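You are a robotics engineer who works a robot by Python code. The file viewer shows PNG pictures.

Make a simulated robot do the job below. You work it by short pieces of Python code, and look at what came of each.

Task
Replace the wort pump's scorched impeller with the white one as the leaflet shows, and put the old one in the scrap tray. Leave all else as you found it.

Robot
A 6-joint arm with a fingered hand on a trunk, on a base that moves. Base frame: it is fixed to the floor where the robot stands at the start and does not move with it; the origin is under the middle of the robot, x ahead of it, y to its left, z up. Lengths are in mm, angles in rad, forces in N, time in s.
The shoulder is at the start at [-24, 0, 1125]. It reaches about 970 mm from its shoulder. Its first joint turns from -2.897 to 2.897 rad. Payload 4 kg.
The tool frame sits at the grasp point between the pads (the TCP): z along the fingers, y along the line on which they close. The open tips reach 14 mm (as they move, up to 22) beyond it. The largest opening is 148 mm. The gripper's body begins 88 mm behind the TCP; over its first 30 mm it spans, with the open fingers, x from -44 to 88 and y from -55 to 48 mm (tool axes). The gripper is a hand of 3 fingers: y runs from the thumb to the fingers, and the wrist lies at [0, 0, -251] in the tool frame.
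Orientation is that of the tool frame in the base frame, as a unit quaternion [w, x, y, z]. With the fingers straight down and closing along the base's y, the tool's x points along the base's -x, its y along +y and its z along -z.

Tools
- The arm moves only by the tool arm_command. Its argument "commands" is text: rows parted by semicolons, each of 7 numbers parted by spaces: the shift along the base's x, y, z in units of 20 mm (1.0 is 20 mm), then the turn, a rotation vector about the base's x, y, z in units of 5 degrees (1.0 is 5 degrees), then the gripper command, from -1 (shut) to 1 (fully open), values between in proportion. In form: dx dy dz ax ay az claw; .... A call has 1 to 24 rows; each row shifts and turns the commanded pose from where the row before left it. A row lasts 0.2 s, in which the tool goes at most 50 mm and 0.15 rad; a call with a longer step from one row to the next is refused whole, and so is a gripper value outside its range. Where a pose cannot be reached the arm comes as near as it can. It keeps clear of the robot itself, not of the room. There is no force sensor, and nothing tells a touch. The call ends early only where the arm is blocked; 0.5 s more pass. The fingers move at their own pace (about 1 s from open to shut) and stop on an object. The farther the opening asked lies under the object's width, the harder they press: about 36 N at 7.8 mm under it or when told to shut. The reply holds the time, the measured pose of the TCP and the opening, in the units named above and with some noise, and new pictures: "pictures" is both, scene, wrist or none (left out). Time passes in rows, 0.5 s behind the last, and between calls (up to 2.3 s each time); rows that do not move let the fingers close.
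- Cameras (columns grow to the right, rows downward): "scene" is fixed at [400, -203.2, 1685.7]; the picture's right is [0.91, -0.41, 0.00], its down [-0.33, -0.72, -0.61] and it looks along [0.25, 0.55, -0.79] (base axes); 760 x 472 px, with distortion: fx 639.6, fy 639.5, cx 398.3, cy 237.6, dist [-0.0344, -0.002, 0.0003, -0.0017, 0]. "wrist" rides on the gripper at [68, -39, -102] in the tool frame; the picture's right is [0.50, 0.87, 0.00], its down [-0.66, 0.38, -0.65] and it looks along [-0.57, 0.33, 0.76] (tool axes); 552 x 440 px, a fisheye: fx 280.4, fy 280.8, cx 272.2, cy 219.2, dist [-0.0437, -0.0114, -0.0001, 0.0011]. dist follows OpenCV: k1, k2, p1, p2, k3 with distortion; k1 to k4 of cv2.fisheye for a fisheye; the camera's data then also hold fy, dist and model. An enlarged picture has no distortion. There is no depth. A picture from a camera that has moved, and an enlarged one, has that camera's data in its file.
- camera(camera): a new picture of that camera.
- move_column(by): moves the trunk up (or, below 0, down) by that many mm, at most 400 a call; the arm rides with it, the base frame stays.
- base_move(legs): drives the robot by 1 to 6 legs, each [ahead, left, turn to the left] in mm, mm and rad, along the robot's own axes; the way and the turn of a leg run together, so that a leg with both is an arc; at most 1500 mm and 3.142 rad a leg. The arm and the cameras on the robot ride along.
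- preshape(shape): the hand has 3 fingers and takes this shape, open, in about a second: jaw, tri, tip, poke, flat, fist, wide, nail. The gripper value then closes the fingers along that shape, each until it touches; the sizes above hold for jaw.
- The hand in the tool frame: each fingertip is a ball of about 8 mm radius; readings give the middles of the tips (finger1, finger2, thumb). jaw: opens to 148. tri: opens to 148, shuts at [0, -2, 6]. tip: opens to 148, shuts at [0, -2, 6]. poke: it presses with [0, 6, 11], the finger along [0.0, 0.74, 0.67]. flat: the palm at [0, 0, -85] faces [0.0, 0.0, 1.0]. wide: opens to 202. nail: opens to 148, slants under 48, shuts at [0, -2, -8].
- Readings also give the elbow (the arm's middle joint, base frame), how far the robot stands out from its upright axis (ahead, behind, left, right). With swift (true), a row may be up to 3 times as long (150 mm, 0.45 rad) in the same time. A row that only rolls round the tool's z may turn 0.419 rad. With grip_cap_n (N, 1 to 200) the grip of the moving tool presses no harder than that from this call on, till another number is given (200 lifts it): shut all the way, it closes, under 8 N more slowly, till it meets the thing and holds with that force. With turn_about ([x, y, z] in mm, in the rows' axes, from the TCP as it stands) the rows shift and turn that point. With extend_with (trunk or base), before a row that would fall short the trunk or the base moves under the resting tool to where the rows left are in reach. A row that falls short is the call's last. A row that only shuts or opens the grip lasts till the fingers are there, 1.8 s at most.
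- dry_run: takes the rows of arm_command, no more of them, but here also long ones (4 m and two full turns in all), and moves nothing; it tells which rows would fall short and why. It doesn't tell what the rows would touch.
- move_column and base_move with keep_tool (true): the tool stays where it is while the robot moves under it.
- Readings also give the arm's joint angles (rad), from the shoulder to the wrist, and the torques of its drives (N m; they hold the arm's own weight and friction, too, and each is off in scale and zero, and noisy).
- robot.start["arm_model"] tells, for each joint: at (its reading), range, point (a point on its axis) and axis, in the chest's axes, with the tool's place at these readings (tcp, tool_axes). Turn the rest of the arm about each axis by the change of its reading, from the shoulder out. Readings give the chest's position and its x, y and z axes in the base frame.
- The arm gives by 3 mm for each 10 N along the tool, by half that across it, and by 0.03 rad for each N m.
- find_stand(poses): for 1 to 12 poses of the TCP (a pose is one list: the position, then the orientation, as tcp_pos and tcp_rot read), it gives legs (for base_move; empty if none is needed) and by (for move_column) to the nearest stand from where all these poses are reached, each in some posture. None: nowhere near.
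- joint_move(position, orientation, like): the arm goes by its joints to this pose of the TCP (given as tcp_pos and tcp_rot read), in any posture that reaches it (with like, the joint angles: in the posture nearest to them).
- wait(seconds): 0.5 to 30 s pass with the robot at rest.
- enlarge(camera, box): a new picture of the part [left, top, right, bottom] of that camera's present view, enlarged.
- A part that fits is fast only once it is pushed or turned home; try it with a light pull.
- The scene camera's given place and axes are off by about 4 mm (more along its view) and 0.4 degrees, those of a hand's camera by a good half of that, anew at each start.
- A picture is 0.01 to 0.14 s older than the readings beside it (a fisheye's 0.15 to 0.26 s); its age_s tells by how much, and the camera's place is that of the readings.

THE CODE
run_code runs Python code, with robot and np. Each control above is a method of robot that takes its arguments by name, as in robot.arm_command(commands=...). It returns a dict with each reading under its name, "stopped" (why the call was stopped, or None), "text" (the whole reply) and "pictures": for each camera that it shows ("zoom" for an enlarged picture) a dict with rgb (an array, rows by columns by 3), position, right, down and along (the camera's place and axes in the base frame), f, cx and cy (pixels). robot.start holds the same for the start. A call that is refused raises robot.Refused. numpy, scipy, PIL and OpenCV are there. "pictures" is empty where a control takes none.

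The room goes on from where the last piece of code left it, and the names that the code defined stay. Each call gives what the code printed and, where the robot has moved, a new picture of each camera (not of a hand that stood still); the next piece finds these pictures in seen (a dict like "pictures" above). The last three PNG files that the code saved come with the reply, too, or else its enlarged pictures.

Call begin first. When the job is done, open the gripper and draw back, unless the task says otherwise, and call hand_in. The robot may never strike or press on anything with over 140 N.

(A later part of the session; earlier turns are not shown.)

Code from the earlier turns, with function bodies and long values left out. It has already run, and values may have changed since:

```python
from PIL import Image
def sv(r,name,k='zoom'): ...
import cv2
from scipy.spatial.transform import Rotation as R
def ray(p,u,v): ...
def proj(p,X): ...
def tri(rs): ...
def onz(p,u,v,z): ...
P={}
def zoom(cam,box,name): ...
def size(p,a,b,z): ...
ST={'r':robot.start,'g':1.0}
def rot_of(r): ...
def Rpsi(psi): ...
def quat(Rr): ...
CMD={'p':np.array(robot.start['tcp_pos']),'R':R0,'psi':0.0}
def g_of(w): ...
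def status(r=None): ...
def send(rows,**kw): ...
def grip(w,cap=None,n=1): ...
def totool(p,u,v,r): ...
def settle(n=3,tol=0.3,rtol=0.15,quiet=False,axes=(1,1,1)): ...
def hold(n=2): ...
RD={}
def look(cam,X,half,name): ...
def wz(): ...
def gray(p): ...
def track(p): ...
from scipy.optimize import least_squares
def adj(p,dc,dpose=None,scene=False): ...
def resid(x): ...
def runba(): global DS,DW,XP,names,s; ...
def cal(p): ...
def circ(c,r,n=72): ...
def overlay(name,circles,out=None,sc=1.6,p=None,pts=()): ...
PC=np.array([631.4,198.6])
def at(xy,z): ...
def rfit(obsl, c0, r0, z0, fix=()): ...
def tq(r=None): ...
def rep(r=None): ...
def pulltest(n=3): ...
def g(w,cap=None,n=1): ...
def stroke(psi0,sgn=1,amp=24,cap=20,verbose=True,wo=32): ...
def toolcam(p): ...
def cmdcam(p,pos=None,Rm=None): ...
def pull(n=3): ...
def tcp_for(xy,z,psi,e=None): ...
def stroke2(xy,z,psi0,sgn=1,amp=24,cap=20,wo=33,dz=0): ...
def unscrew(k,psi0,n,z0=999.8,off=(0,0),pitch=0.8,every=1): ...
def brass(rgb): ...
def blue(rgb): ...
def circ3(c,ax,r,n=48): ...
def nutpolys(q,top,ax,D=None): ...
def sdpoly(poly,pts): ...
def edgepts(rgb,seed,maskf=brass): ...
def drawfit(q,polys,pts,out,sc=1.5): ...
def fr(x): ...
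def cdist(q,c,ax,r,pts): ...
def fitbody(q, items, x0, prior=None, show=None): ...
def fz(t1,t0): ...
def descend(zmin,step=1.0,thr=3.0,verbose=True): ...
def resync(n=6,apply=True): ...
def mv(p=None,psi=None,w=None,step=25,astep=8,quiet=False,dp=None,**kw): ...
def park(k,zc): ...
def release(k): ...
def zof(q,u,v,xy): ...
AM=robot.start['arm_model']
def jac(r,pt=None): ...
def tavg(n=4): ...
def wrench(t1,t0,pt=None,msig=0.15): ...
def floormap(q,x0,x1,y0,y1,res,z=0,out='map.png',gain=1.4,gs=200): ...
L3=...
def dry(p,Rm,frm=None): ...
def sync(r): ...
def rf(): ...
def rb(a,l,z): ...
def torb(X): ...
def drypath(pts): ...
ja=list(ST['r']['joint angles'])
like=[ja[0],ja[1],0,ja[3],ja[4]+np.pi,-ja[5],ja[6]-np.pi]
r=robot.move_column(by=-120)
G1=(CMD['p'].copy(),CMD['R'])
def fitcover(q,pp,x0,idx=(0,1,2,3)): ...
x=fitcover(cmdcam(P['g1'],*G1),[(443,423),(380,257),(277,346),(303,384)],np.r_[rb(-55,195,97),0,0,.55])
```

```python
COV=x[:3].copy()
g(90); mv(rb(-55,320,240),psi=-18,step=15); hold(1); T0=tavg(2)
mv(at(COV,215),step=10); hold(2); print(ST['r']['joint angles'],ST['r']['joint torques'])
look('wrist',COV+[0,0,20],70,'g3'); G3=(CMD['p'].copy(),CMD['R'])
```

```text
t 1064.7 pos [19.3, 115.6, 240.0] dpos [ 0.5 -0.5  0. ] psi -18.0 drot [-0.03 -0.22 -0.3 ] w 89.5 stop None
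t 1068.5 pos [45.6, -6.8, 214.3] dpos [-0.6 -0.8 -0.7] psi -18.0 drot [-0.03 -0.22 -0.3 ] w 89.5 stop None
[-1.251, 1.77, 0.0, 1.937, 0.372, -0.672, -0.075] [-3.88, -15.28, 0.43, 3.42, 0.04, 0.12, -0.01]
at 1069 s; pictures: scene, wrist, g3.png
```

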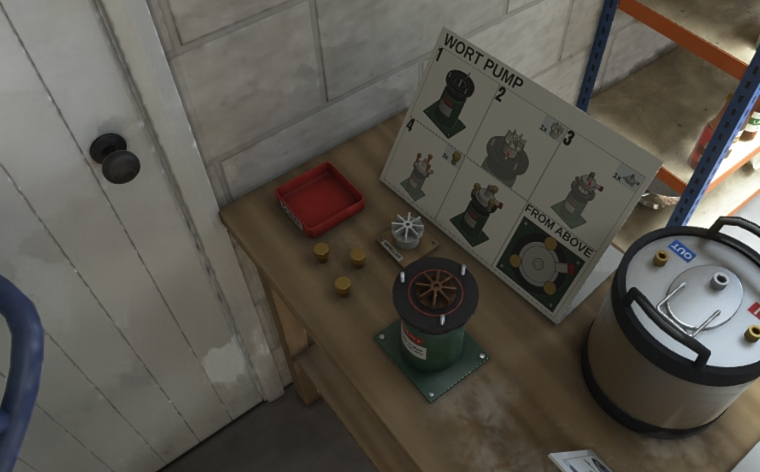

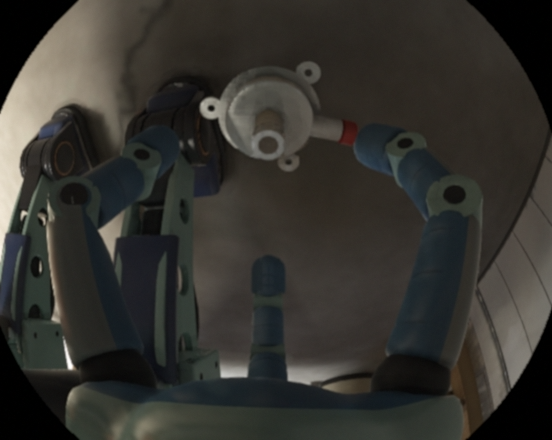

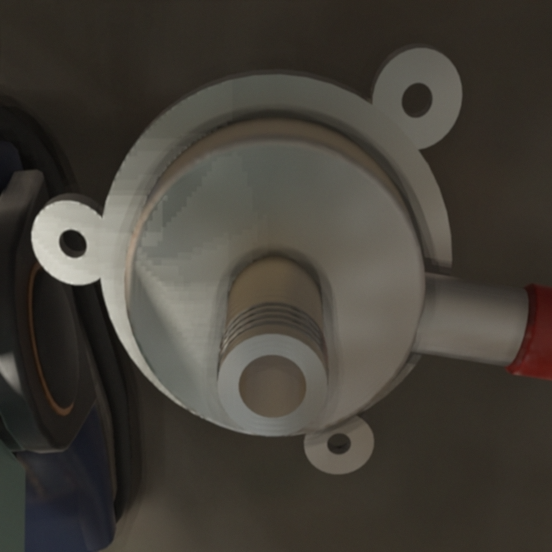

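```python
x=fitcover(cmdcam(P['g3'],*G3),[(339,444),(417,100),(73,243),(272,386)],x); COV=x[:3].copy(); print(torb(COV))
mv(at(COV,175),step=8); hold(1); rep()
mv(at(COV,145),step=6); hold(2); rep()
look('wrist',COV+[0,0,20],110,'g4'); G4=(CMD['p'].copy(),CMD['R'])
qq=cmdcam(P['g4']); overlay('g4',[(COV,42),(COV+[0,0,59],10.5),(COV+[0,0,16],34)],p=qq)
print(drypath([(at(COV,112),CMD['psi'])]))
```

```text
ear-plane centre [46.6 -4.7 97.8] axis [-0.002 -0.005  1.   ] ear0 dir 32.7 [-0.1  0.1 -0.  -0.1  0.1 -0.   0.   0. ]
[-55.3 196.   97.8]
t 1070.6 pos [47.6, -4.7, 172.6] dpos [ 1.   0.  -2.4] psi -18.0 drot [-0.03 -0.22 -0.3 ] w 89.5 stop None
[ 46.6  -4.7 175. ] -18.0 d [ 1.  -0.1 -2.3] rz -0.3 w 89.5 tq [-3.95, -15.49, -0.14, 3.41, -0.16, 0.03, 0.07]
t 1072.4 pos [45.9, -5.0, 143.5] dpos [-0.7 -0.3 -1.5] psi -18.0 drot [-0.03 -0.22 -0.3 ] w 89.5 stop None
[ 46.6  -4.7 145. ] -18.0 d [-0.6 -0.3 -1.4] rz -0.3 w 89.5 tq [-3.46, -14.68, -0.18, 3.08, -0.14, 0.05, 0.09]
every row is in reach
fingertips at the last pose, as now bent (base frame): [[11.0, 34.0, 105.0], [99.0, 7.0, 105.0], [30.0, -55.0, 105.0]]
at 1073 s; pictures: scene, wrist, g4.png, g4_o.png
```

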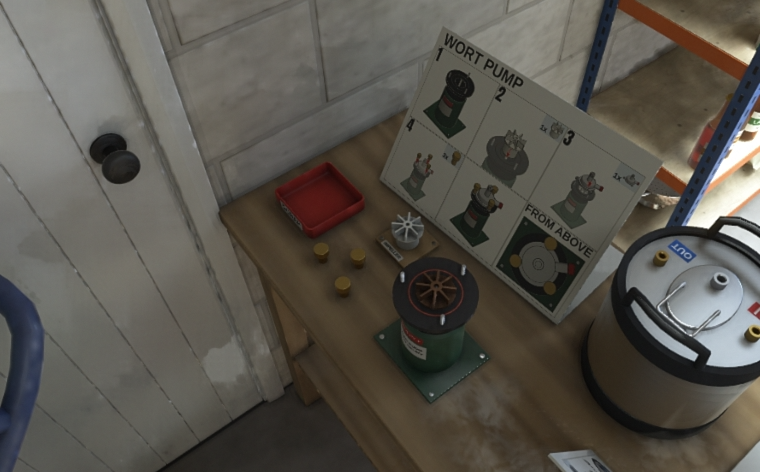

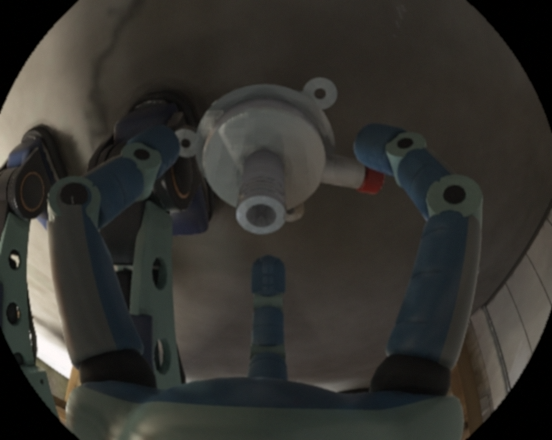

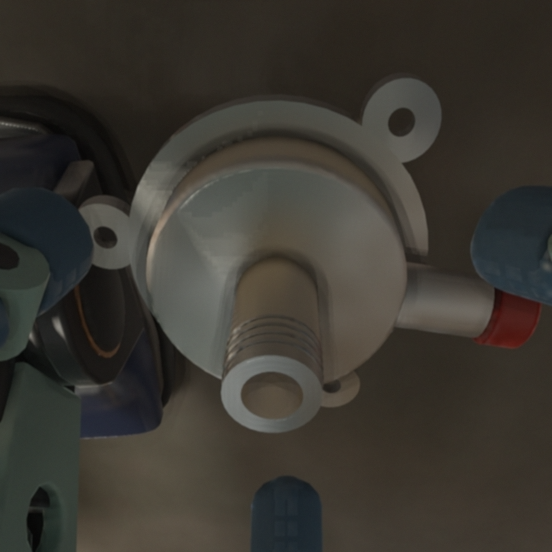

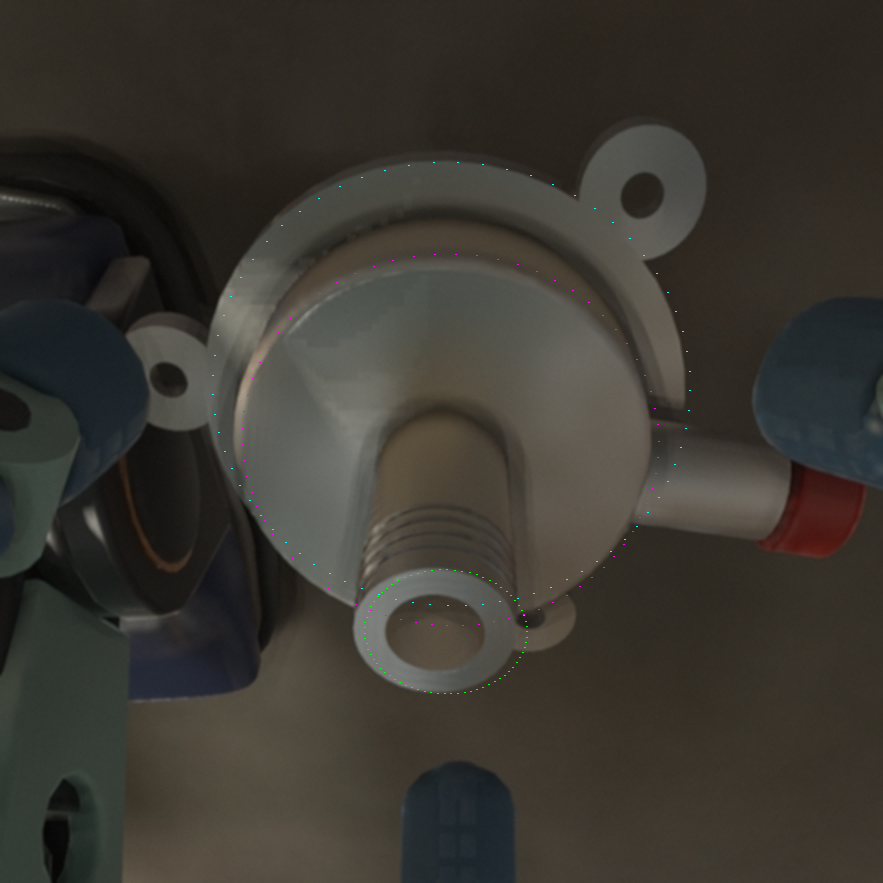

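```python
mv(at(COV+[0.2,-0.9,0],128),step=5); hold(1); T0=tavg(3)
for z in (124,121,118,116):
    mv([*CMD['p'][:2],z],quiet=True); print(z,wrench(tavg(2),T0).round(1)[:3],ST['r']['tcp_pos'])
look('wrist',COV+[0,0,20],130,'g5')
T0=tavg(3)
g(55,cap=12); hold(4); rep(); print(ST['r']['fingertips'])
look('wrist',COV+[0,0,20],130,'g6')
mv(dp=[0,0,8],step=2); hold(4); rep(); print(ST['r']['fingertips'],wrench(tavg(3),T0).round(2))
look('wrist',COV+[0,0,28],130,'g7')
```

```text
t 1074.1 pos [46.2, -6.3, 126.4] dpos [-0.6 -0.7 -1.6] psi -18.0 drot [-0.03 -0.22 -0.3 ] w 89.5 stop None
124 [ 0.  -0.  -0.2] [46.4, -5.1, 122.3]
121 [-0.5  0.2  1.8] [45.3, -4.4, 120.9]
118 [-0.4  0.1  2.1] [47.0, -5.5, 117.0]
116 [-0.2  0.2  2.2] [47.3, -4.8, 114.4]
[ 46.8  -5.6 116. ] -18.0 d [ 0.4  0.5 -2. ] rz -0.3 w 63.8 tq [-4.02, -14.06, -0.17, 3.64, -0.05, 0.02, 0.05]
[[32.8, 20.3, 4.9], [-32.9, 18.3, 4.9], [-0.6, -40.0, 6.5]]
t 1083.5 pos [46.2, -4.8, 122.1] dpos [-0.6  0.8 -1.9] psi -18.0 drot [-0.14 -0.2  -0.3 ] w 63.9 stop None
[ 46.8  -5.6 124. ] -18.0 d [-0.5  0.9 -2. ] rz -0.3 w 63.9 tq [-3.77, -14.49, 0.08, 3.64, -0.07, 0.08, 0.07]
[[32.7, 19.4, 4.3], [-32.9, 18.3, 4.9], [0.0, -39.7, 5.0]] [-0.36  0.06 -3.97 -0.04 -0.02 -0.03]
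at 1085 s; pictures: scene, wrist, g5.png, g6.png, g7.png
```

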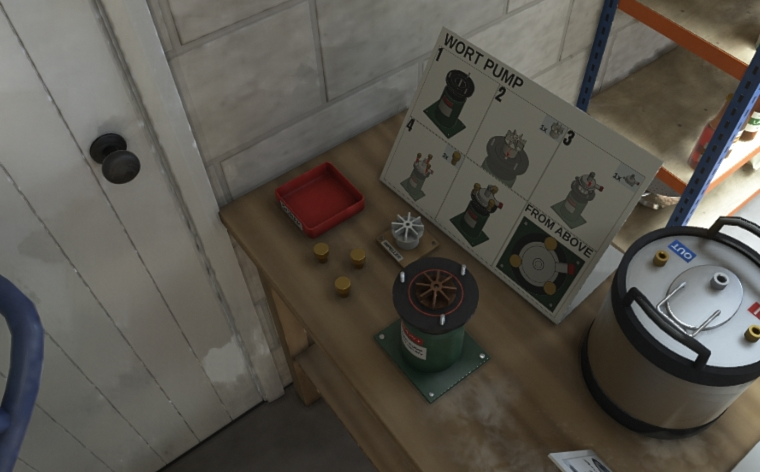

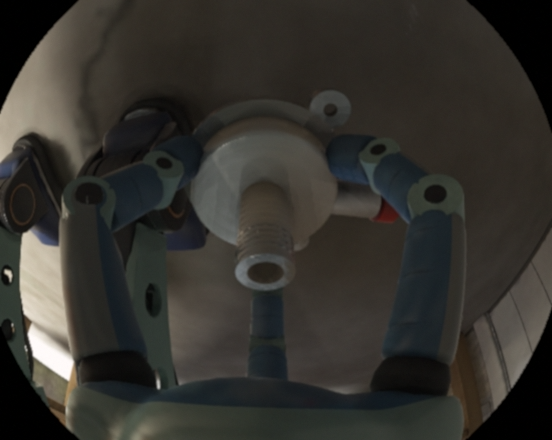

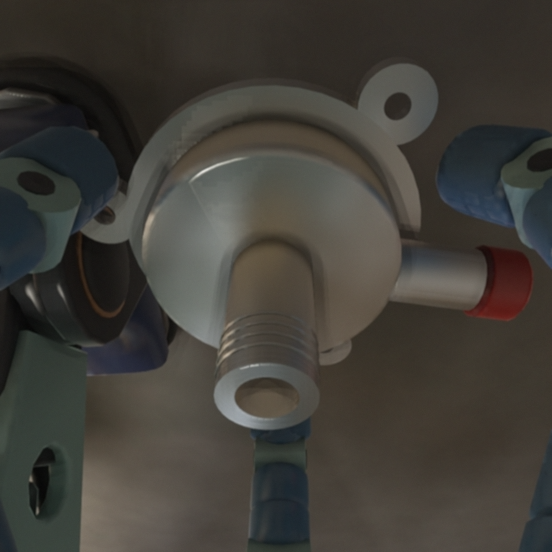

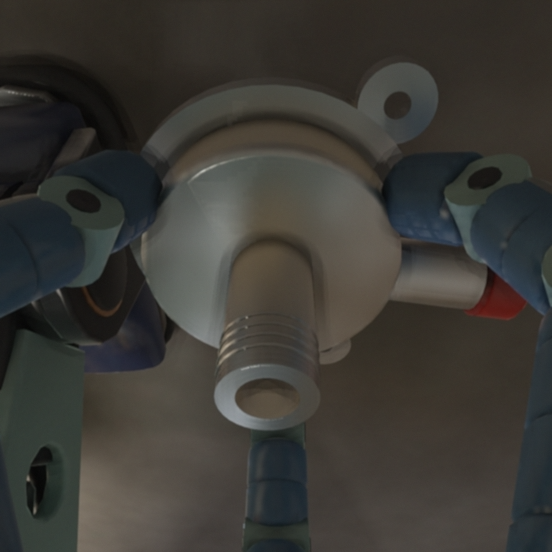

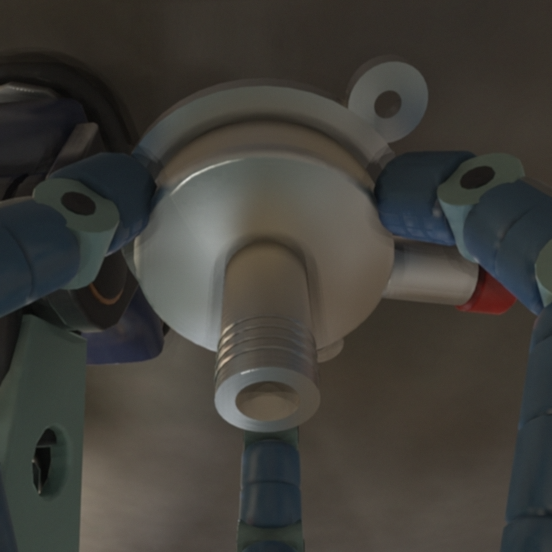

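```python
BOX=[170,70,390,310]
def snap(name=None):
    p=robot.enlarge(camera='wrist',box=BOX)['pictures']['zoom']
    if name: P[name]=p; Image.fromarray(p['rgb']).save(name+'.png')
    return p
def trackpts(p0,p1,pts,h=32,s=25):
    a=gray(p0); b=gray(p1); out=[]
    def nm(x): 
        x=np.log(x+5); return cv2.GaussianBlur(x,(0,0),1)-cv2.GaussianBlur(x,(0,0),5)
    a=nm(a); b=nm(b)
    for u,v in pts:
        u,v=int(u),int(v); t=a[v-h:v+h,u-h:u+h]; y0,x0=max(0,v-h-s),max(0,u-h-s)
        res=cv2.matchTemplate(b[y0:v+h+s,x0:u+h+s],t,cv2.TM_CCOEFF_NORMED); _,m,_,(x,y)=cv2.minMaxLoc(res)
        out.append((x+x0+h-u,y+y0+h-v,round(m,2)))
    return out
h0=snap('h0'); robot.wait(seconds=15); h1=snap('h1')
pts=proj(toolcam(h0),[[0,0,-42]]).tolist(); print(pts); print(trackpts(h0,h1,pts+[(410,110)]))
rep(hold(1))
```

```text
[[236.75121585687683, 460.7987476925765]]
[(-1, 1, 0.99), (1, 2, 0.98)]
[ 46.8  -5.6 124. ] -18.0 d [-0.5  0.8 -2. ] rz -0.3 w 64.2 tq [-3.85, -14.79, 0.13, 3.34, -0.1, 0.01, 0.07]
at 1101 s; pictures: scene, wrist, h0.png, h1.png
```

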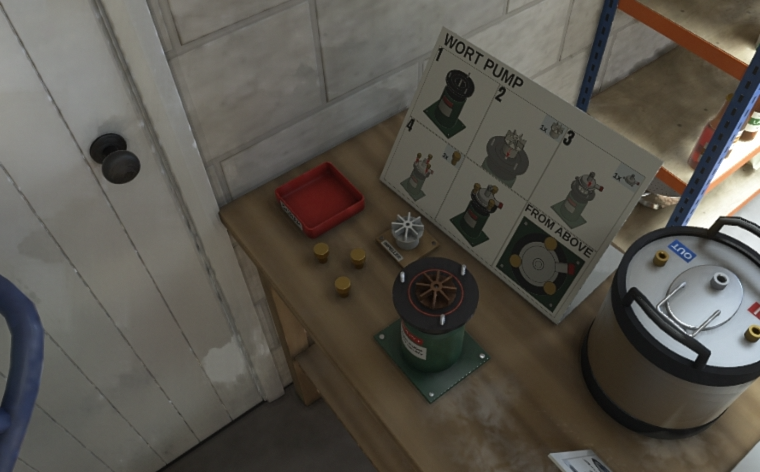

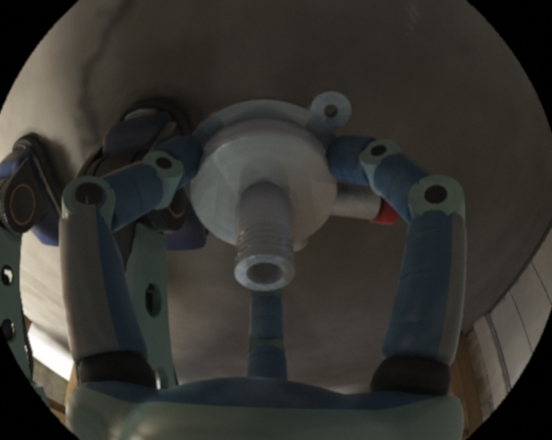

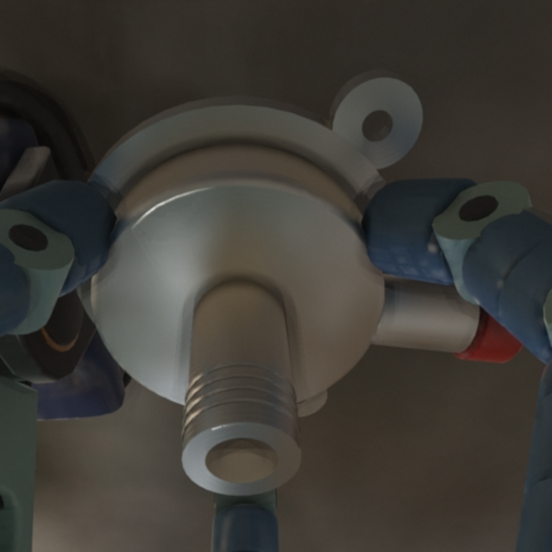

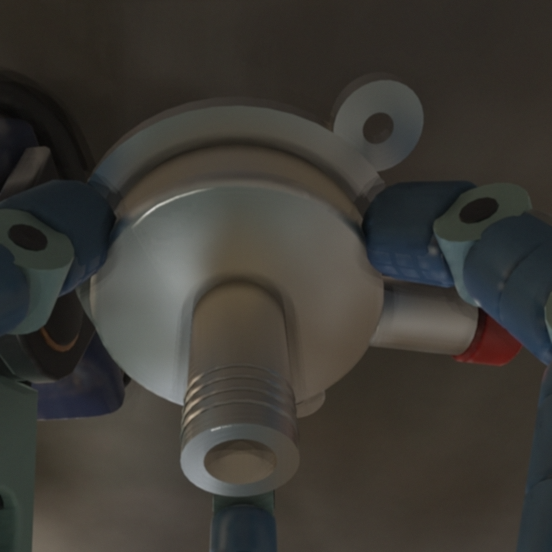

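```python
HP=[(241,460),(377,124)]
def chk(tag='',ref=None):
    t=trackpts(ref or h0,snap(),HP); print(tag,t,'w',ST['r']['grip_width'],'t',ST['r']['clock']); return t
robot.wait(seconds=10); t=chk('wait')
if max(abs(a) for p in t for a in p[:2])<=5:
    mv(dp=[0,0,60],step=8); chk()
    mv(rb(-55,320,215),step=10); chk()
    mv(rb(-30,400,321),step=12); chk()
    print(ST['r']['joint angles'])
    r=robot.move_column(by=230); sync(r); print(r['text']); chk()
    snap('h2')
```

```text
wait [(-1, 1, 0.99), (0, 2, 0.98)] w 64.2 t 1100.6
t 1112.7 pos [46.0, -6.2, 183.7] dpos [-0.8 -0.6 -0.3] psi -18.0 drot [-0.03 -0.22 -0.3 ] w 63.8 stop None
 [(1, -1, 0.9), (-2, -3, 0.95)] w 63.8 t 1112.7
t 1115.7 pos [17.9, 115.5, 212.8] dpos [-0.9 -0.6 -2.2] psi -18.0 drot [-0.16 -0.31 -0.3 ] w 63.8 stop None
 [(1, 1, 0.94), (0, 1, 0.96)] w 63.8 t 1115.7
t 1118.5 pos [24.2, 199.9, 320.0] dpos [-0.9  0.2 -1. ] psi -18.0 drot [-0.14 -0.2  -0.3 ] w 63.8 stop None
 [(3, 0, 0.94), (-1, 1, 0.92)] w 63.8 t 1118.5
[-1.408, 1.386, 0.0, 1.772, 1.361, -0.243, -0.97]
clock: 1121.8
tcp_pos: [24.6, 200.0, 549.3]
tcp_rot: [0.001, 0.159, 0.987, -0.001]
grip_width: 63.9
shape: jaw
fingertips: [[33.6, 18.4, 4.9], [-34.2, 17.9, 5.1], [0.6, -39.8, 6.5]]
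joint angles: [-1.48, 1.401, 0.0, 1.768, 1.297, -0.14, -0.838]
joint torques: [-2.78, -22.81, 0.17, -0.37, -0.11, 0.11, -0.05]
elbow: [71.7, 182.2, 1140.4]
trunk travel left (down, up): [-275.0, 42.0]
robot x, y, heading: [144.5, -183.3, 0.228]
stands out: [260.0, 279.0, 471.0, 260.0]
chest position: [92.4, -196.7, 1128.1]
chest axes: [[0.9651, 0.2251, -0.1339], [-0.2272, 0.9739, -0.0001], [0.1304, 0.0305, 0.991]]
 [(5, -1, 0.89), (-1, -2, 0.92)] w 63.9 t 1121.8
at 1122 s; pictures: scene, wrist, h2.png
```

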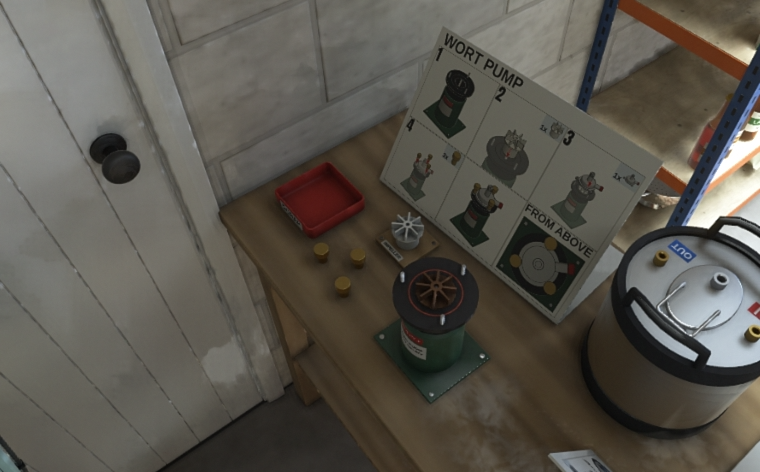

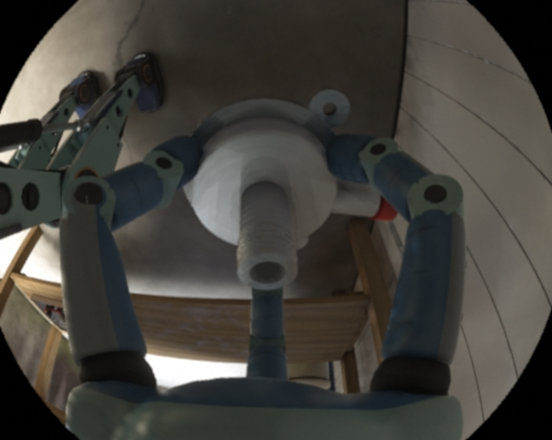

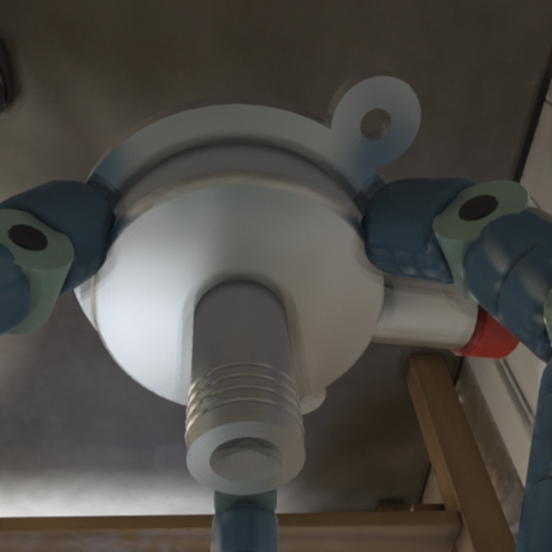

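```python
ja=list(ST['r']['joint angles']); like=[ja[0],ja[1],0,ja[3],ja[4]-np.pi,-ja[5],ja[6]+np.pi]
r=robot.joint_move(position=list(map(float,CMD['p'])),orientation=quat(Rpsi(-18)),like=like); sync(r); print(r['joint angles'],r['tcp_pos'],r['tcp_rot']); CMD['R']=Rpsi(-18); CMD['psi']=-18; chk()
print(drypath([(rb(0,430,700),-18),(rb(150,420,850),-18),(rb(250,370,1000),-18),(rb(330,250,1090),-18)]))
```

```text
Traceback (most recent call last):
  File "code67", line 2, in <module>
    r=robot.joint_move(position=list(map(float,CMD['p'])),orientation=quat(Rpsi(-18)),like=like); sync(r); print(r['joint angles'],r['tcp_pos'],r['tcp_rot']); CMD['R']=Rpsi(-18); CMD['psi']=-18; chk()
Refused: it found no way there; nothing moved
at 1122 s; pictures: scene, wrist
```

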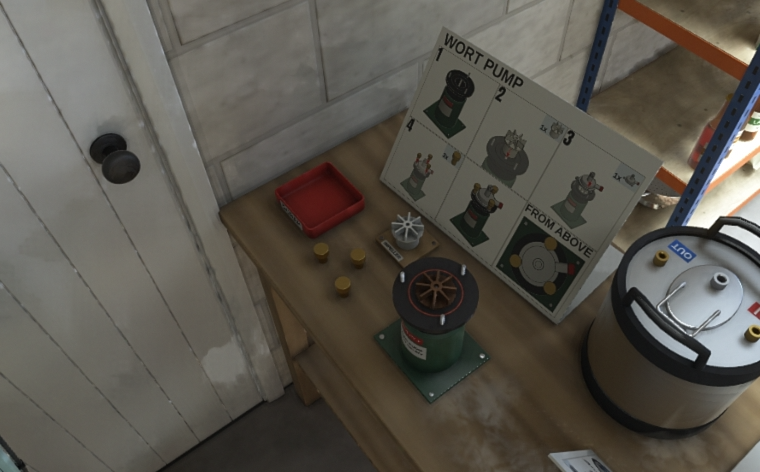

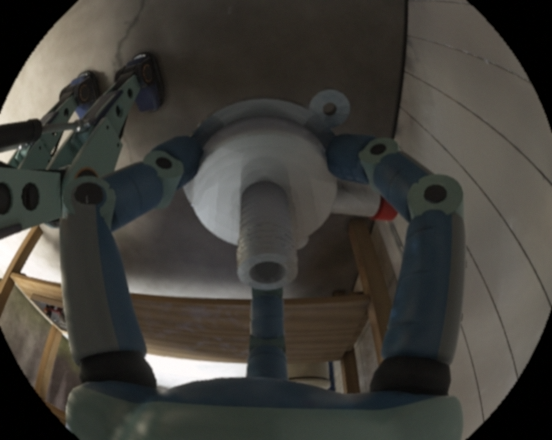

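```python
def fk(qv,r=None):
    r=r or ST['r']; qn=np.array(qv)-np.array(AM['at']); Rc=np.eye(3); t=np.zeros(3)
    for i in range(7):
        a=np.array(AM['axis'][i]); p=np.array(AM['point'][i])
        if np.linalg.norm(a)>0:
            Ri=R.from_rotvec(a/np.linalg.norm(a)*qn[i]).as_matrix(); t=Rc@(p-Ri@p)+t; Rc=Rc@Ri
    CA=np.array(r['chest axes']).T; cp=np.array(r['chest position'])
    return CA@(Rc@np.array(AM['tcp'])+t)+cp,R.from_matrix(CA@Rc@np.array(AM['tool_axes']).T)
r=hold(1); q0=np.array(r['joint angles']); p0,Rr=fk(q0); print(p0,r['tcp_pos'],(Rr*rot_of(r).inv()).as_rotvec(degrees=True))
sm=q0[4]+q0[6]
def wq(q4,q5): q=q0.copy(); q[4]=q4; q[5]=q5; q[6]=sm-q4; return q
path=[wq(a,q0[5]) for a in np.linspace(q0[4],0,8)]+[wq(0,b) for b in np.linspace(q0[5],-q0[5],8)[1:]]+[wq(a,-q0[5]) for a in np.linspace(0,q0[4]-np.pi,10)[1:]]
poses=[fk(q) for q in path]
rows=[list(np.round(b[0]-a[0],1)/20)+list((b[1]*a[1].inv()).as_rotvec(degrees=True)/5)+[ST['g']] for a,b in zip(poses[:-1],poses[1:])]
for p_,R_ in poses[::3]: print(torb(p_),round(np.degrees(np.arccos(-R_.apply([0,0,1])[2])),1))
print(robot.dry_run(commands='; '.join(' '.join('%.5f'%x for x in row) for row in rows))['text'])
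```

```text
[ 24.09931313 199.99583674 550.03185737] [24.9, 200.1, 548.8] [ 0.12175291 -0.00554064 -0.07452767]
[-30.9 400.5 550. ] 0.1
[-39.4 417.8 550.7] 4.3
[-55.7 428.  552.7] 8.3
[-64.  409.3 552.3] 7.7
[-66.6 379.3 553.5] 9.5
[-60.9 359.6 555.3] 11.8
[-41.9 368.2 552.4] 7.9
[-31.3 386.3 550.5] 3.4
every row is in reach
fingertips at the last pose, as now bent (base frame): [[-2.0, 227.0, 545.0], [63.0, 206.0, 545.0], [13.0, 162.0, 545.0]]
at 1122 s; pictures: scene, wrist
```

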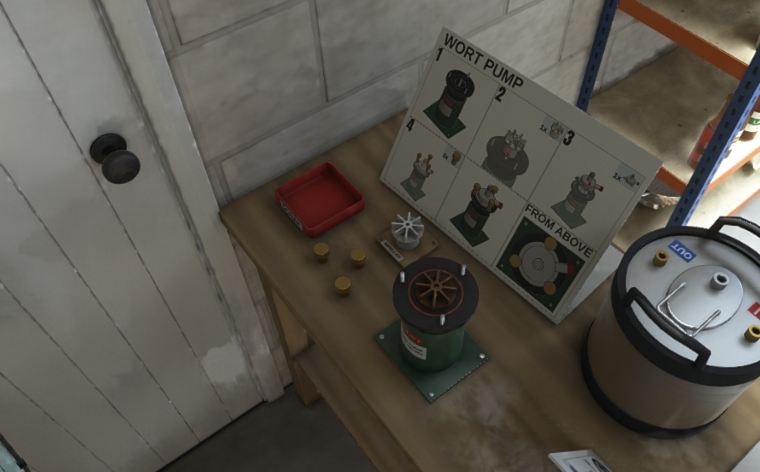

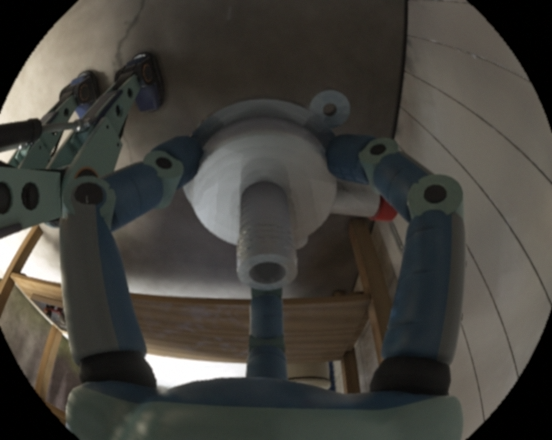

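```python
for a,b in [(0,7),(7,14),(14,23)]:
    r=send(rows[a:b]); print(r['joint angles'],path[b].round(3),r['stopped']); chk()
    if r['stopped']: break
sync(r); print(r['tcp_pos'],r['tcp_rot'],CMD['psi'],(Rpsi(CMD['psi'])*CMD['R'].inv()).as_rotvec(degrees=True)); CMD['R']=Rpsi(CMD['psi'])
print(drypath([(rb(0,430,700),-18),(rb(150,420,850),-18),(rb(250,370,1000),-18),(rb(330,250,1090),-18)]))
```

```text
[-1.477, 1.403, 0.0, 1.768, -0.014, -0.145, 0.468] [-1.48   1.403  0.     1.766  0.    -0.14   0.461] None
 [(4, 1, 0.8), (-1, 0, 0.79)] w 63.8 t 1124.1
[-1.475, 1.401, 0.0, 1.775, 0.031, 0.127, 0.422] [-1.48   1.403  0.     1.766  0.     0.14   0.461] None
 [(8, 0, 0.79), (0, 1, 0.68)] w 63.8 t 1125.8
[-1.48, 1.403, 0.0, 1.772, -1.892, 0.145, 2.351] [-1.48   1.403  0.     1.766 -1.84   0.14   2.301] None
 [(10, 0, 0.87), (-2, 0, 0.9)] w 63.8 t 1128.0
[24.9, 199.0, 549.9] [0.002, 0.158, 0.987, 0.001] -18.189445740471317 [-0.07695788  0.24452069  0.00016422]
every row is in reach
fingertips at the last pose, as now bent (base frame): [[384.0, 164.0, 1085.0], [447.0, 144.0, 1085.0], [397.0, 98.0, 1085.0]]
at 1128 s; pictures: scene, wrist, 1656_zoom.png, 1658_zoom.png, 1660_zoom.png
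```

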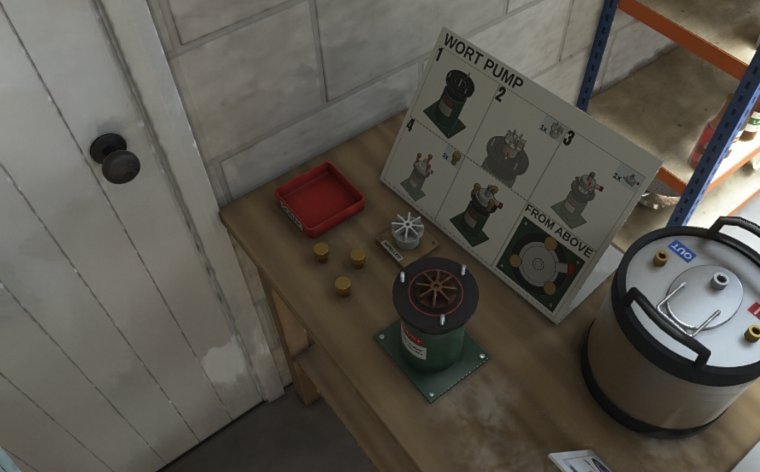

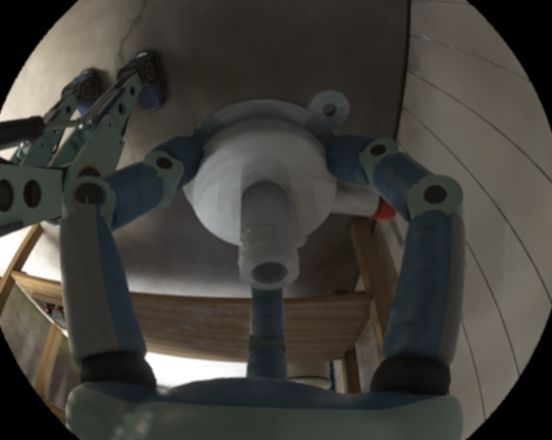

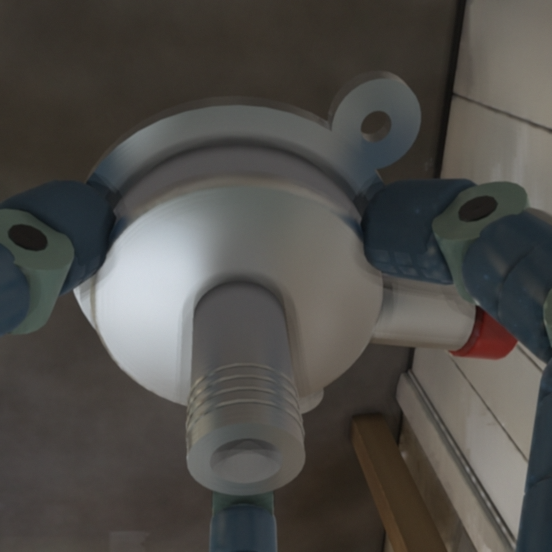

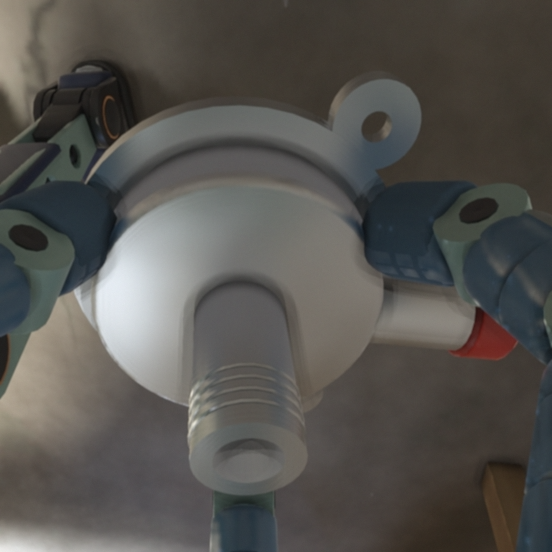

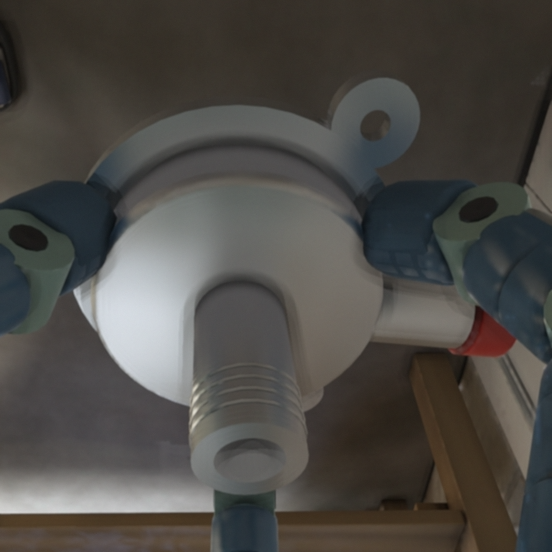

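```python
g(55,cap=17); hold(1); chk()
mv(rb(0,430,700),psi=-18,step=15); chk()
mv(rb(150,420,850),step=15); chk()
mv(rb(250,370,1000),step=15); t=chk()
mv([450,70,1010],step=15); t=chk(); print(ST['r']['joint angles'])
mv([560,45,1010],step=12); t=chk()
snap('h2')
```

```text
[(9, 2, 0.86), (-1, 1, 0.9)] w 63.6 t 1128.8
t 1131.6 pos [47.3, 237.7, 700.4] dpos [-0.2  2.   0.4] psi -18.0 drot [-0.02 -0.11 -0.19] w 63.6 stop None
 [(10, 2, 0.86), (-1, 1, 0.79)] w 63.6 t 1131.6
t 1134.9 pos [195.1, 260.6, 848.9] dpos [-0.8  0.8 -1.1] psi -18.0 drot [ 0.19 -0.26  0.17] w 63.8 stop None
 [(9, 2, 0.86), (-1, 0, 0.55)] w 63.8 t 1134.9
t 1138.0 pos [303.6, 235.0, 1000.5] dpos [-1.   1.4  0.5] psi -18.0 drot [ 0.19 -0.26  0.17] w 63.8 stop None
 [(10, 2, 0.88), (-1, 0, 0.4)] w 63.8 t 1138.0
t 1141.5 pos [450.8, 69.7, 1010.0] dpos [ 0.8 -0.3  0. ] psi -18.0 drot [ 0.19 -0.26  0.17] w 63.8 stop None
 [(11, 2, 0.87), (-25, -14, 0.3)] w 63.8 t 1141.5
[-0.463, 0.166, 0.0, 2.049, -0.082, 0.806, -0.515]
t 1144.0 pos [561.0, 45.5, 1009.6] dpos [ 1.   0.5 -0.4] psi -18.0 drot [ 0.19 -0.26  0.17] w 63.8 stop None
 [(13, -1, 0.83), (-23, -23, 0.32)] w 63.8 t 1144.0
at 1144 s; pictures: scene, wrist, h2.png
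```

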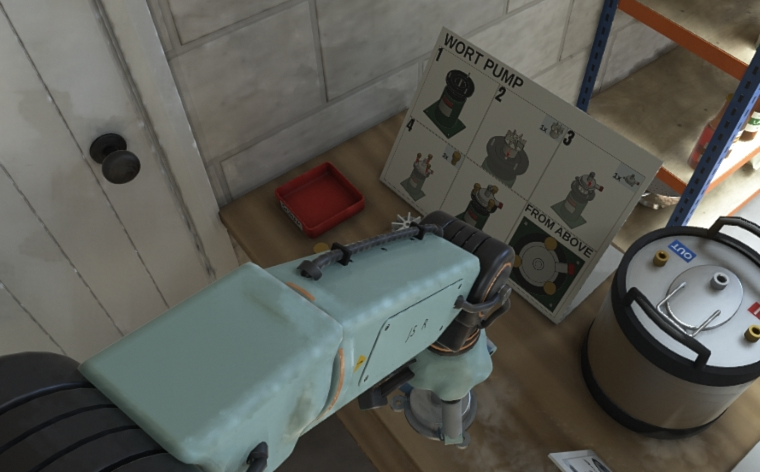

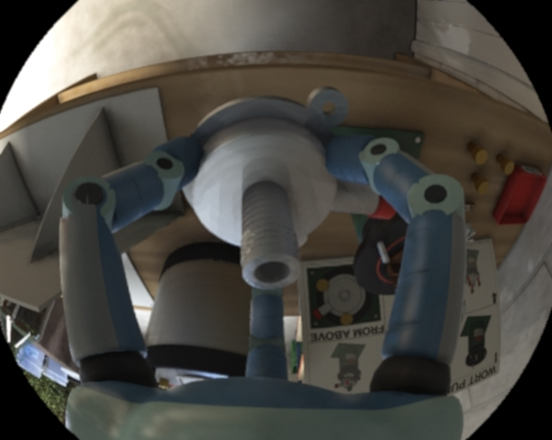

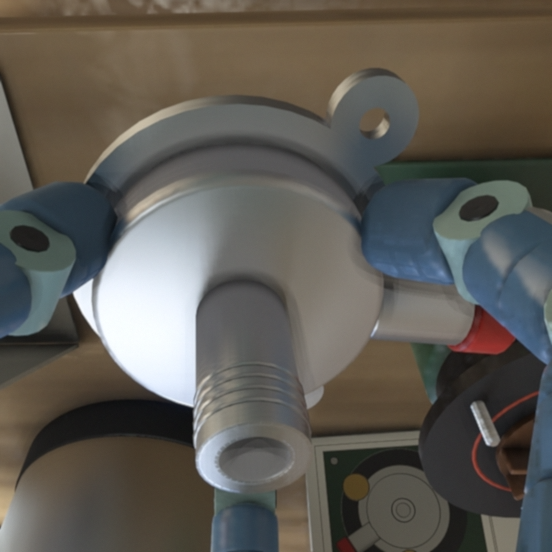

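```python
mv([585,42,1005],psi=-156.6,astep=6); chk()
mv([640,38,960],step=12); mv([640,38,850],step=12); mv([640,38,833],step=5); hold(1); chk()
T0=tavg(2)
for z in np.arange(831,815,-1.0):
    mv([640,38,z],quiet=True); F=wrench(tavg(2),T0); print(z,F.round(1)[:3],ST['r']['tcp_pos'])
    if F[2]>5: break
snap('h2'); look('scene',[640,38,820],50,'h3')
```

```text
t 1149.1 pos [584.9, 42.4, 1004.8] dpos [-0.1  0.4 -0.2] psi -156.6 drot [-0.14  0.09 -0.33] w 63.8 stop None
 [(14, -1, 0.61), (-2, -1, 0.43)] w 63.8 t 1149.1
t 1150.7 pos [639.5, 39.2, 960.5] dpos [-0.5  1.2  0.5] psi -156.6 drot [-0.14  0.09 -0.22] w 48.8 stop None
t 1153.3 pos [639.6, 38.3, 849.9] dpos [-0.4  0.3 -0.1] psi -156.6 drot [-0.14  0.09 -0.22] w 54.6 stop None
t 1154.3 pos [640.3, 39.2, 832.6] dpos [ 0.3  1.2 -0.4] psi -156.6 drot [-0.14  0.09 -0.08] w 54.6 stop None
 [(2, -11, 0.27), (-20, 11, 0.33)] w 54.6 t 1154.6
831.0 [ 0.  -0.1  0.3] [639.1, 40.0, 830.4]
830.0 [-0.1  0.1  0.5] [640.4, 38.0, 830.2]
829.0 [0.  0.1 0.5] [641.0, 39.3, 827.8]
828.0 [ 0.1 -0.1  1. ] [640.7, 38.2, 827.0]
827.0 [0.3 0.  0.6] [639.2, 36.7, 827.7]
826.0 [0.1 0.1 0.5] [639.6, 38.2, 826.3]
825.0 [0.2 0.1 0.8] [640.2, 38.6, 824.6]
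824.0 [0.3 0.  1.1] [641.5, 37.1, 823.5]
823.0 [-0.2  0.2  0.7] [639.9, 38.4, 822.7]
822.0 [-0.   0.4  0.5] [639.2, 38.0, 821.7]
821.0 [ 0.2 -0.3  0.3] [639.5, 39.2, 819.3]
820.0 [ 0.2 -0.   0.2] [640.2, 39.3, 821.2]
819.0 [ 0.4 -0.2  0.5] [638.0, 38.8, 818.6]
818.0 [ 0.4 -0.   0.1] [639.8, 39.1, 819.0]
817.0 [0.3 0.2 0.5] [639.3, 39.0, 815.8]
816.0 [ 0.1 -0.1  0.4] [639.5, 39.2, 816.5]
at 1172 s; pictures: scene, wrist, h2.png, h3.png
```

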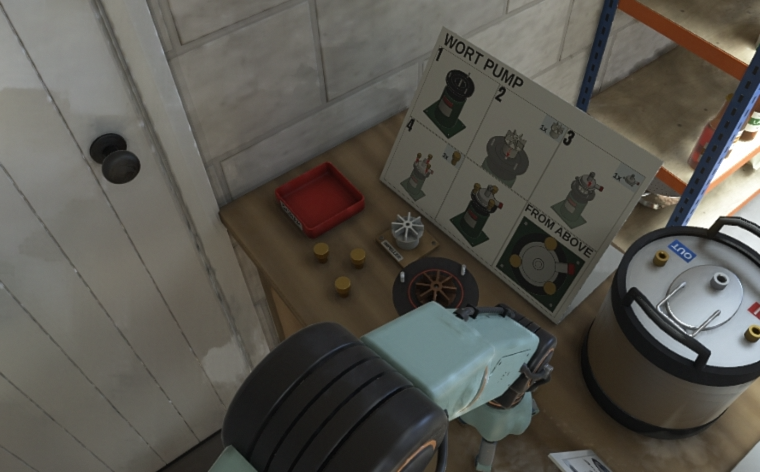

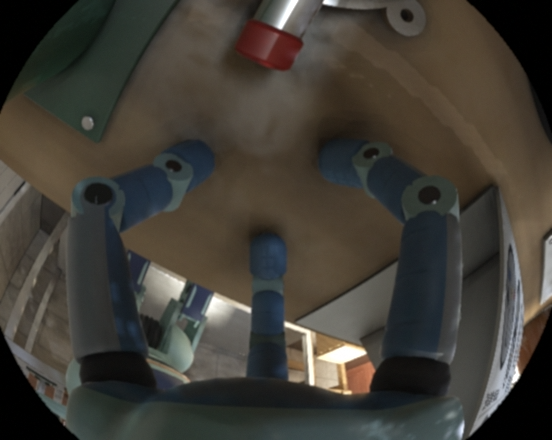

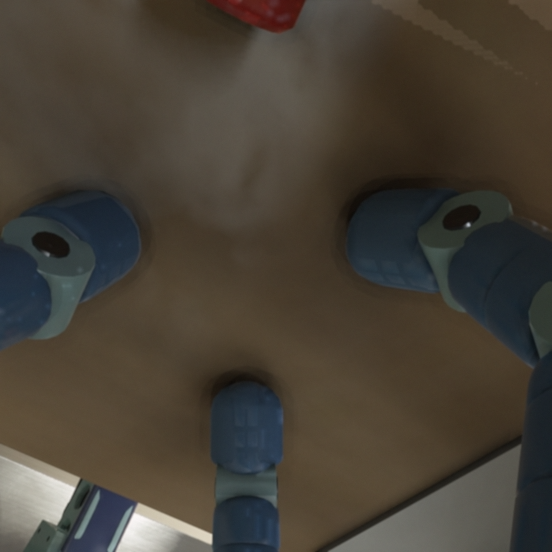

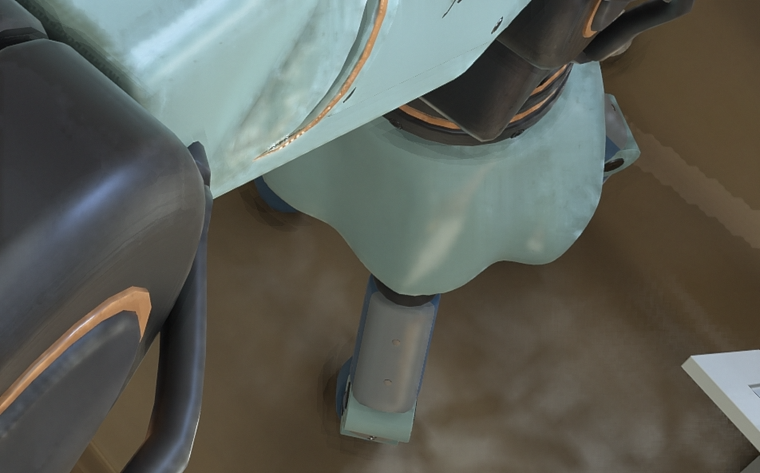

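```python
mv([640,38,900],step=12); mv([640,45,1060],step=20); g(148); mv([660,90,1075],psi=-60,step=15); hold(2)
look('wrist',[730,130,820],90,'k1'); K1=(CMD['p'].copy(),CMD['R'])
```

```text
t 1174.2 pos [639.6, 37.5, 899.6] dpos [-0.4 -0.5 -0.4] psi -156.6 drot [-0.16  0.2  -0.08] w 54.6 stop None
t 1176.5 pos [641.2, 45.9, 1060.1] dpos [1.2 0.9 0.1] psi -156.6 drot [-0.16  0.2  -0.08] w 54.6 stop None
t 1180.7 pos [659.7, 90.5, 1074.5] dpos [-0.3  0.5 -0.5] psi -60.0 drot [-0.11 -0.2  -0.1 ] w 147.5 stop None
at 1181 s; pictures: scene, wrist, k1.png
```

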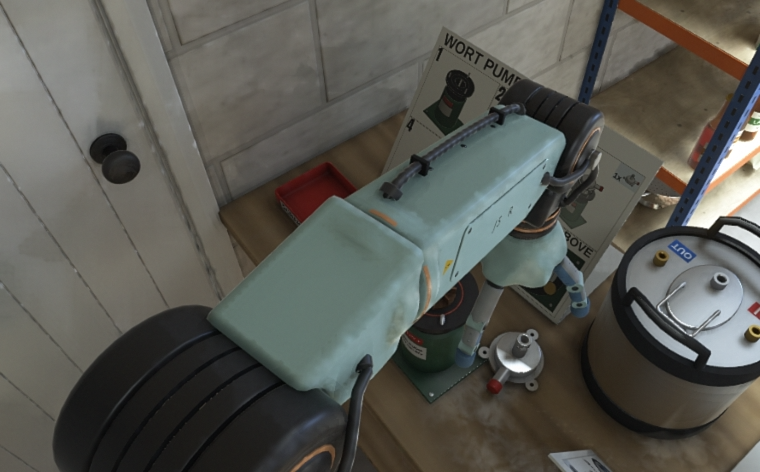

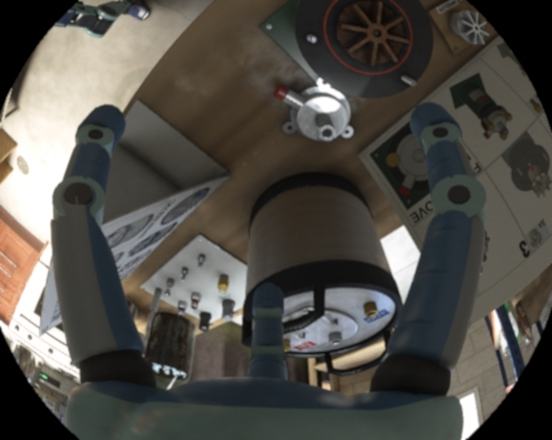

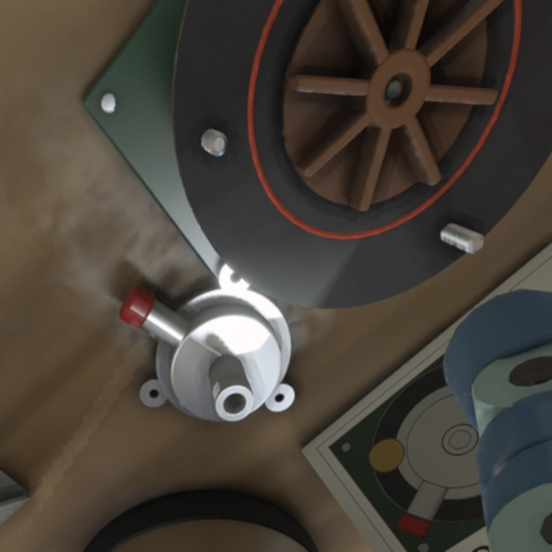

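```python
mv([600,140,1100],psi=-16.6,step=20)
r=robot.base_move(legs=[[85,222,0]],keep_tool=True); sync(r); print(r['text'])
def level():
    # bring the tool to exactly vertical, by the mean of several readings
    es=[]
    for a in (4,-8,8,-8,8,-4):
        mv(psi=CMD['psi']+a,quiet=True); es.append((Rpsi(CMD['psi'])*rot_of(ST['r']).inv()).as_rotvec(degrees=True))
    e=np.mean(es,0); print('level',e.round(2),np.std(es,0).round(2))
    send([[0,0,0,*(e/5),ST['g']]]); CMD['R']=Rpsi(CMD['psi'])
level(); resync()
```

```text
t 1182.9 pos [599.3, 141.3, 1099.1] dpos [-0.7  1.3 -0.9] psi -16.6 drot [ 0.08 -0.24  0.05] w 147.5 stop None
clock: 1188.4
tcp_pos: [597.1, 146.6, 1099.3]
tcp_rot: [0.002, 0.144, 0.99, 0.002]
grip_width: 147.5
shape: jaw
fingertips: [[71.0, 40.7, 5.9], [-70.5, 40.9, 6.1], [0.0, -81.9, 5.4]]
joint angles: [0.023, 0.12, 0.0, 1.798, 0.005, 1.087, -1.075]
joint torques: [-0.38, -14.19, 0.5, -7.1, -0.19, 0.13, 0.06]
elbow: [279.3, 78.0, 1475.5]
trunk travel left (down, up): [-274.0, 43.0]
robot x, y, heading: [176.0, 56.0, 0.228]
stands out: [522.0, 279.0, 386.0, 260.0]
chest position: [121.7, 43.7, 1127.1]
chest axes: [[0.9644, 0.228, -0.134], [-0.2301, 0.9732, -0.0002], [0.1304, 0.031, 0.991]]
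level [-0.17  0.16  0.  ] [0.05 0.05 0.16]
resync [-0.02  0.37  0.43] [0.78 0.88 1.08]
at 1196 s; pictures: scene, wrist
```

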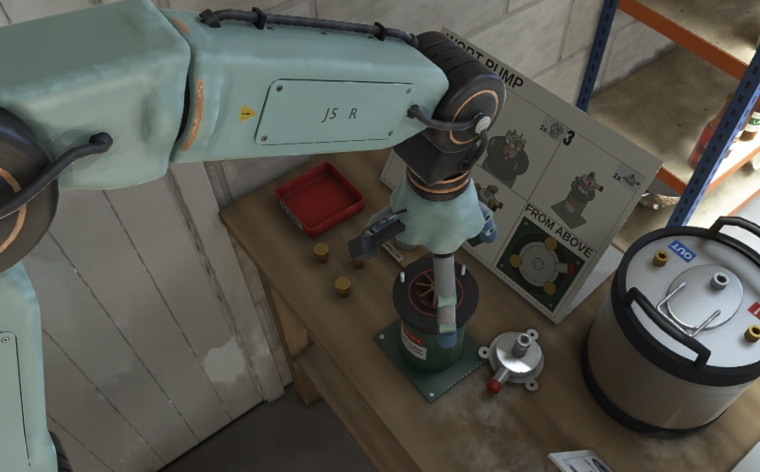

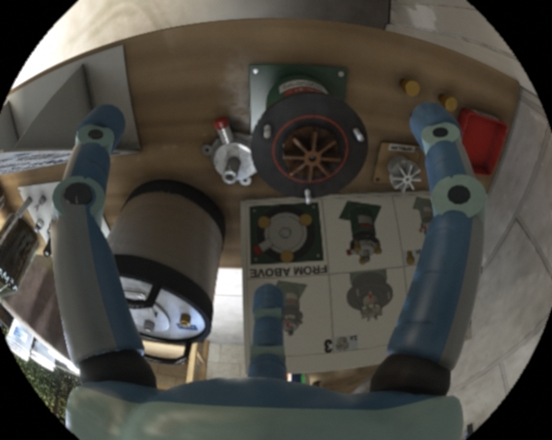

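```python
CP={}
def lookc(X,half,name):
    hold(2); p=robot.camera(camera='wrist')['pictures']['wrist']
    u,v=proj(cmdcam(p),X)[0]; H,Wd=p['rgb'].shape[:2]
    z=zoom('wrist',[max(0,u-half),max(0,v-half),min(Wd,u+half),min(H,v+half)],name); RD[name]=ST['r']; CP[name]=(CMD['p'].copy(),CMD['R']); return cmdcam(z)
def cc(name): return cmdcam(P[name],*CP[name])
mv([500,165,1040],step=20); mv([490,165,935],step=15)
lookc(at(PC,965),60,'i1')
zoom('scene',[385,245,495,335],'refold')
mv([490,165,1040],step=20); mv(at(PC,1040),step=20); mv(at(PC,1015),step=10)
lookc(at(PC,965),85,'i2')
```

```text
t 1197.3 pos [499.8, 163.5, 1040.0] dpos [-0.2 -1.5 -0. ] psi -16.6 drot [ 0.19 -0.26  0.11] w 147.5 stop None
t 1199.4 pos [488.6, 163.6, 948.2] dpos [-1.4 -1.4 13.2] psi -16.6 drot [ 1.73 -6.39 -0.15] w 147.7 stop None
t 1202.0 pos [489.7, 164.6, 1040.9] dpos [-0.3 -0.4  0.9] psi -16.6 drot [0.   0.   0.11] w 147.7 stop None
t 1204.0 pos [631.6, 197.4, 1042.3] dpos [ 0.2 -1.2  2.3] psi -16.6 drot [ 0.02  0.11 -0.  ] w 147.7 stop None
t 1205.0 pos [630.8, 197.1, 1016.8] dpos [-0.6 -1.5  1.8] psi -16.6 drot [ 0.  0. -0.] w 147.7 stop None
at 1206 s; pictures: scene, wrist, i1.png, refold.png, i2.png
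```

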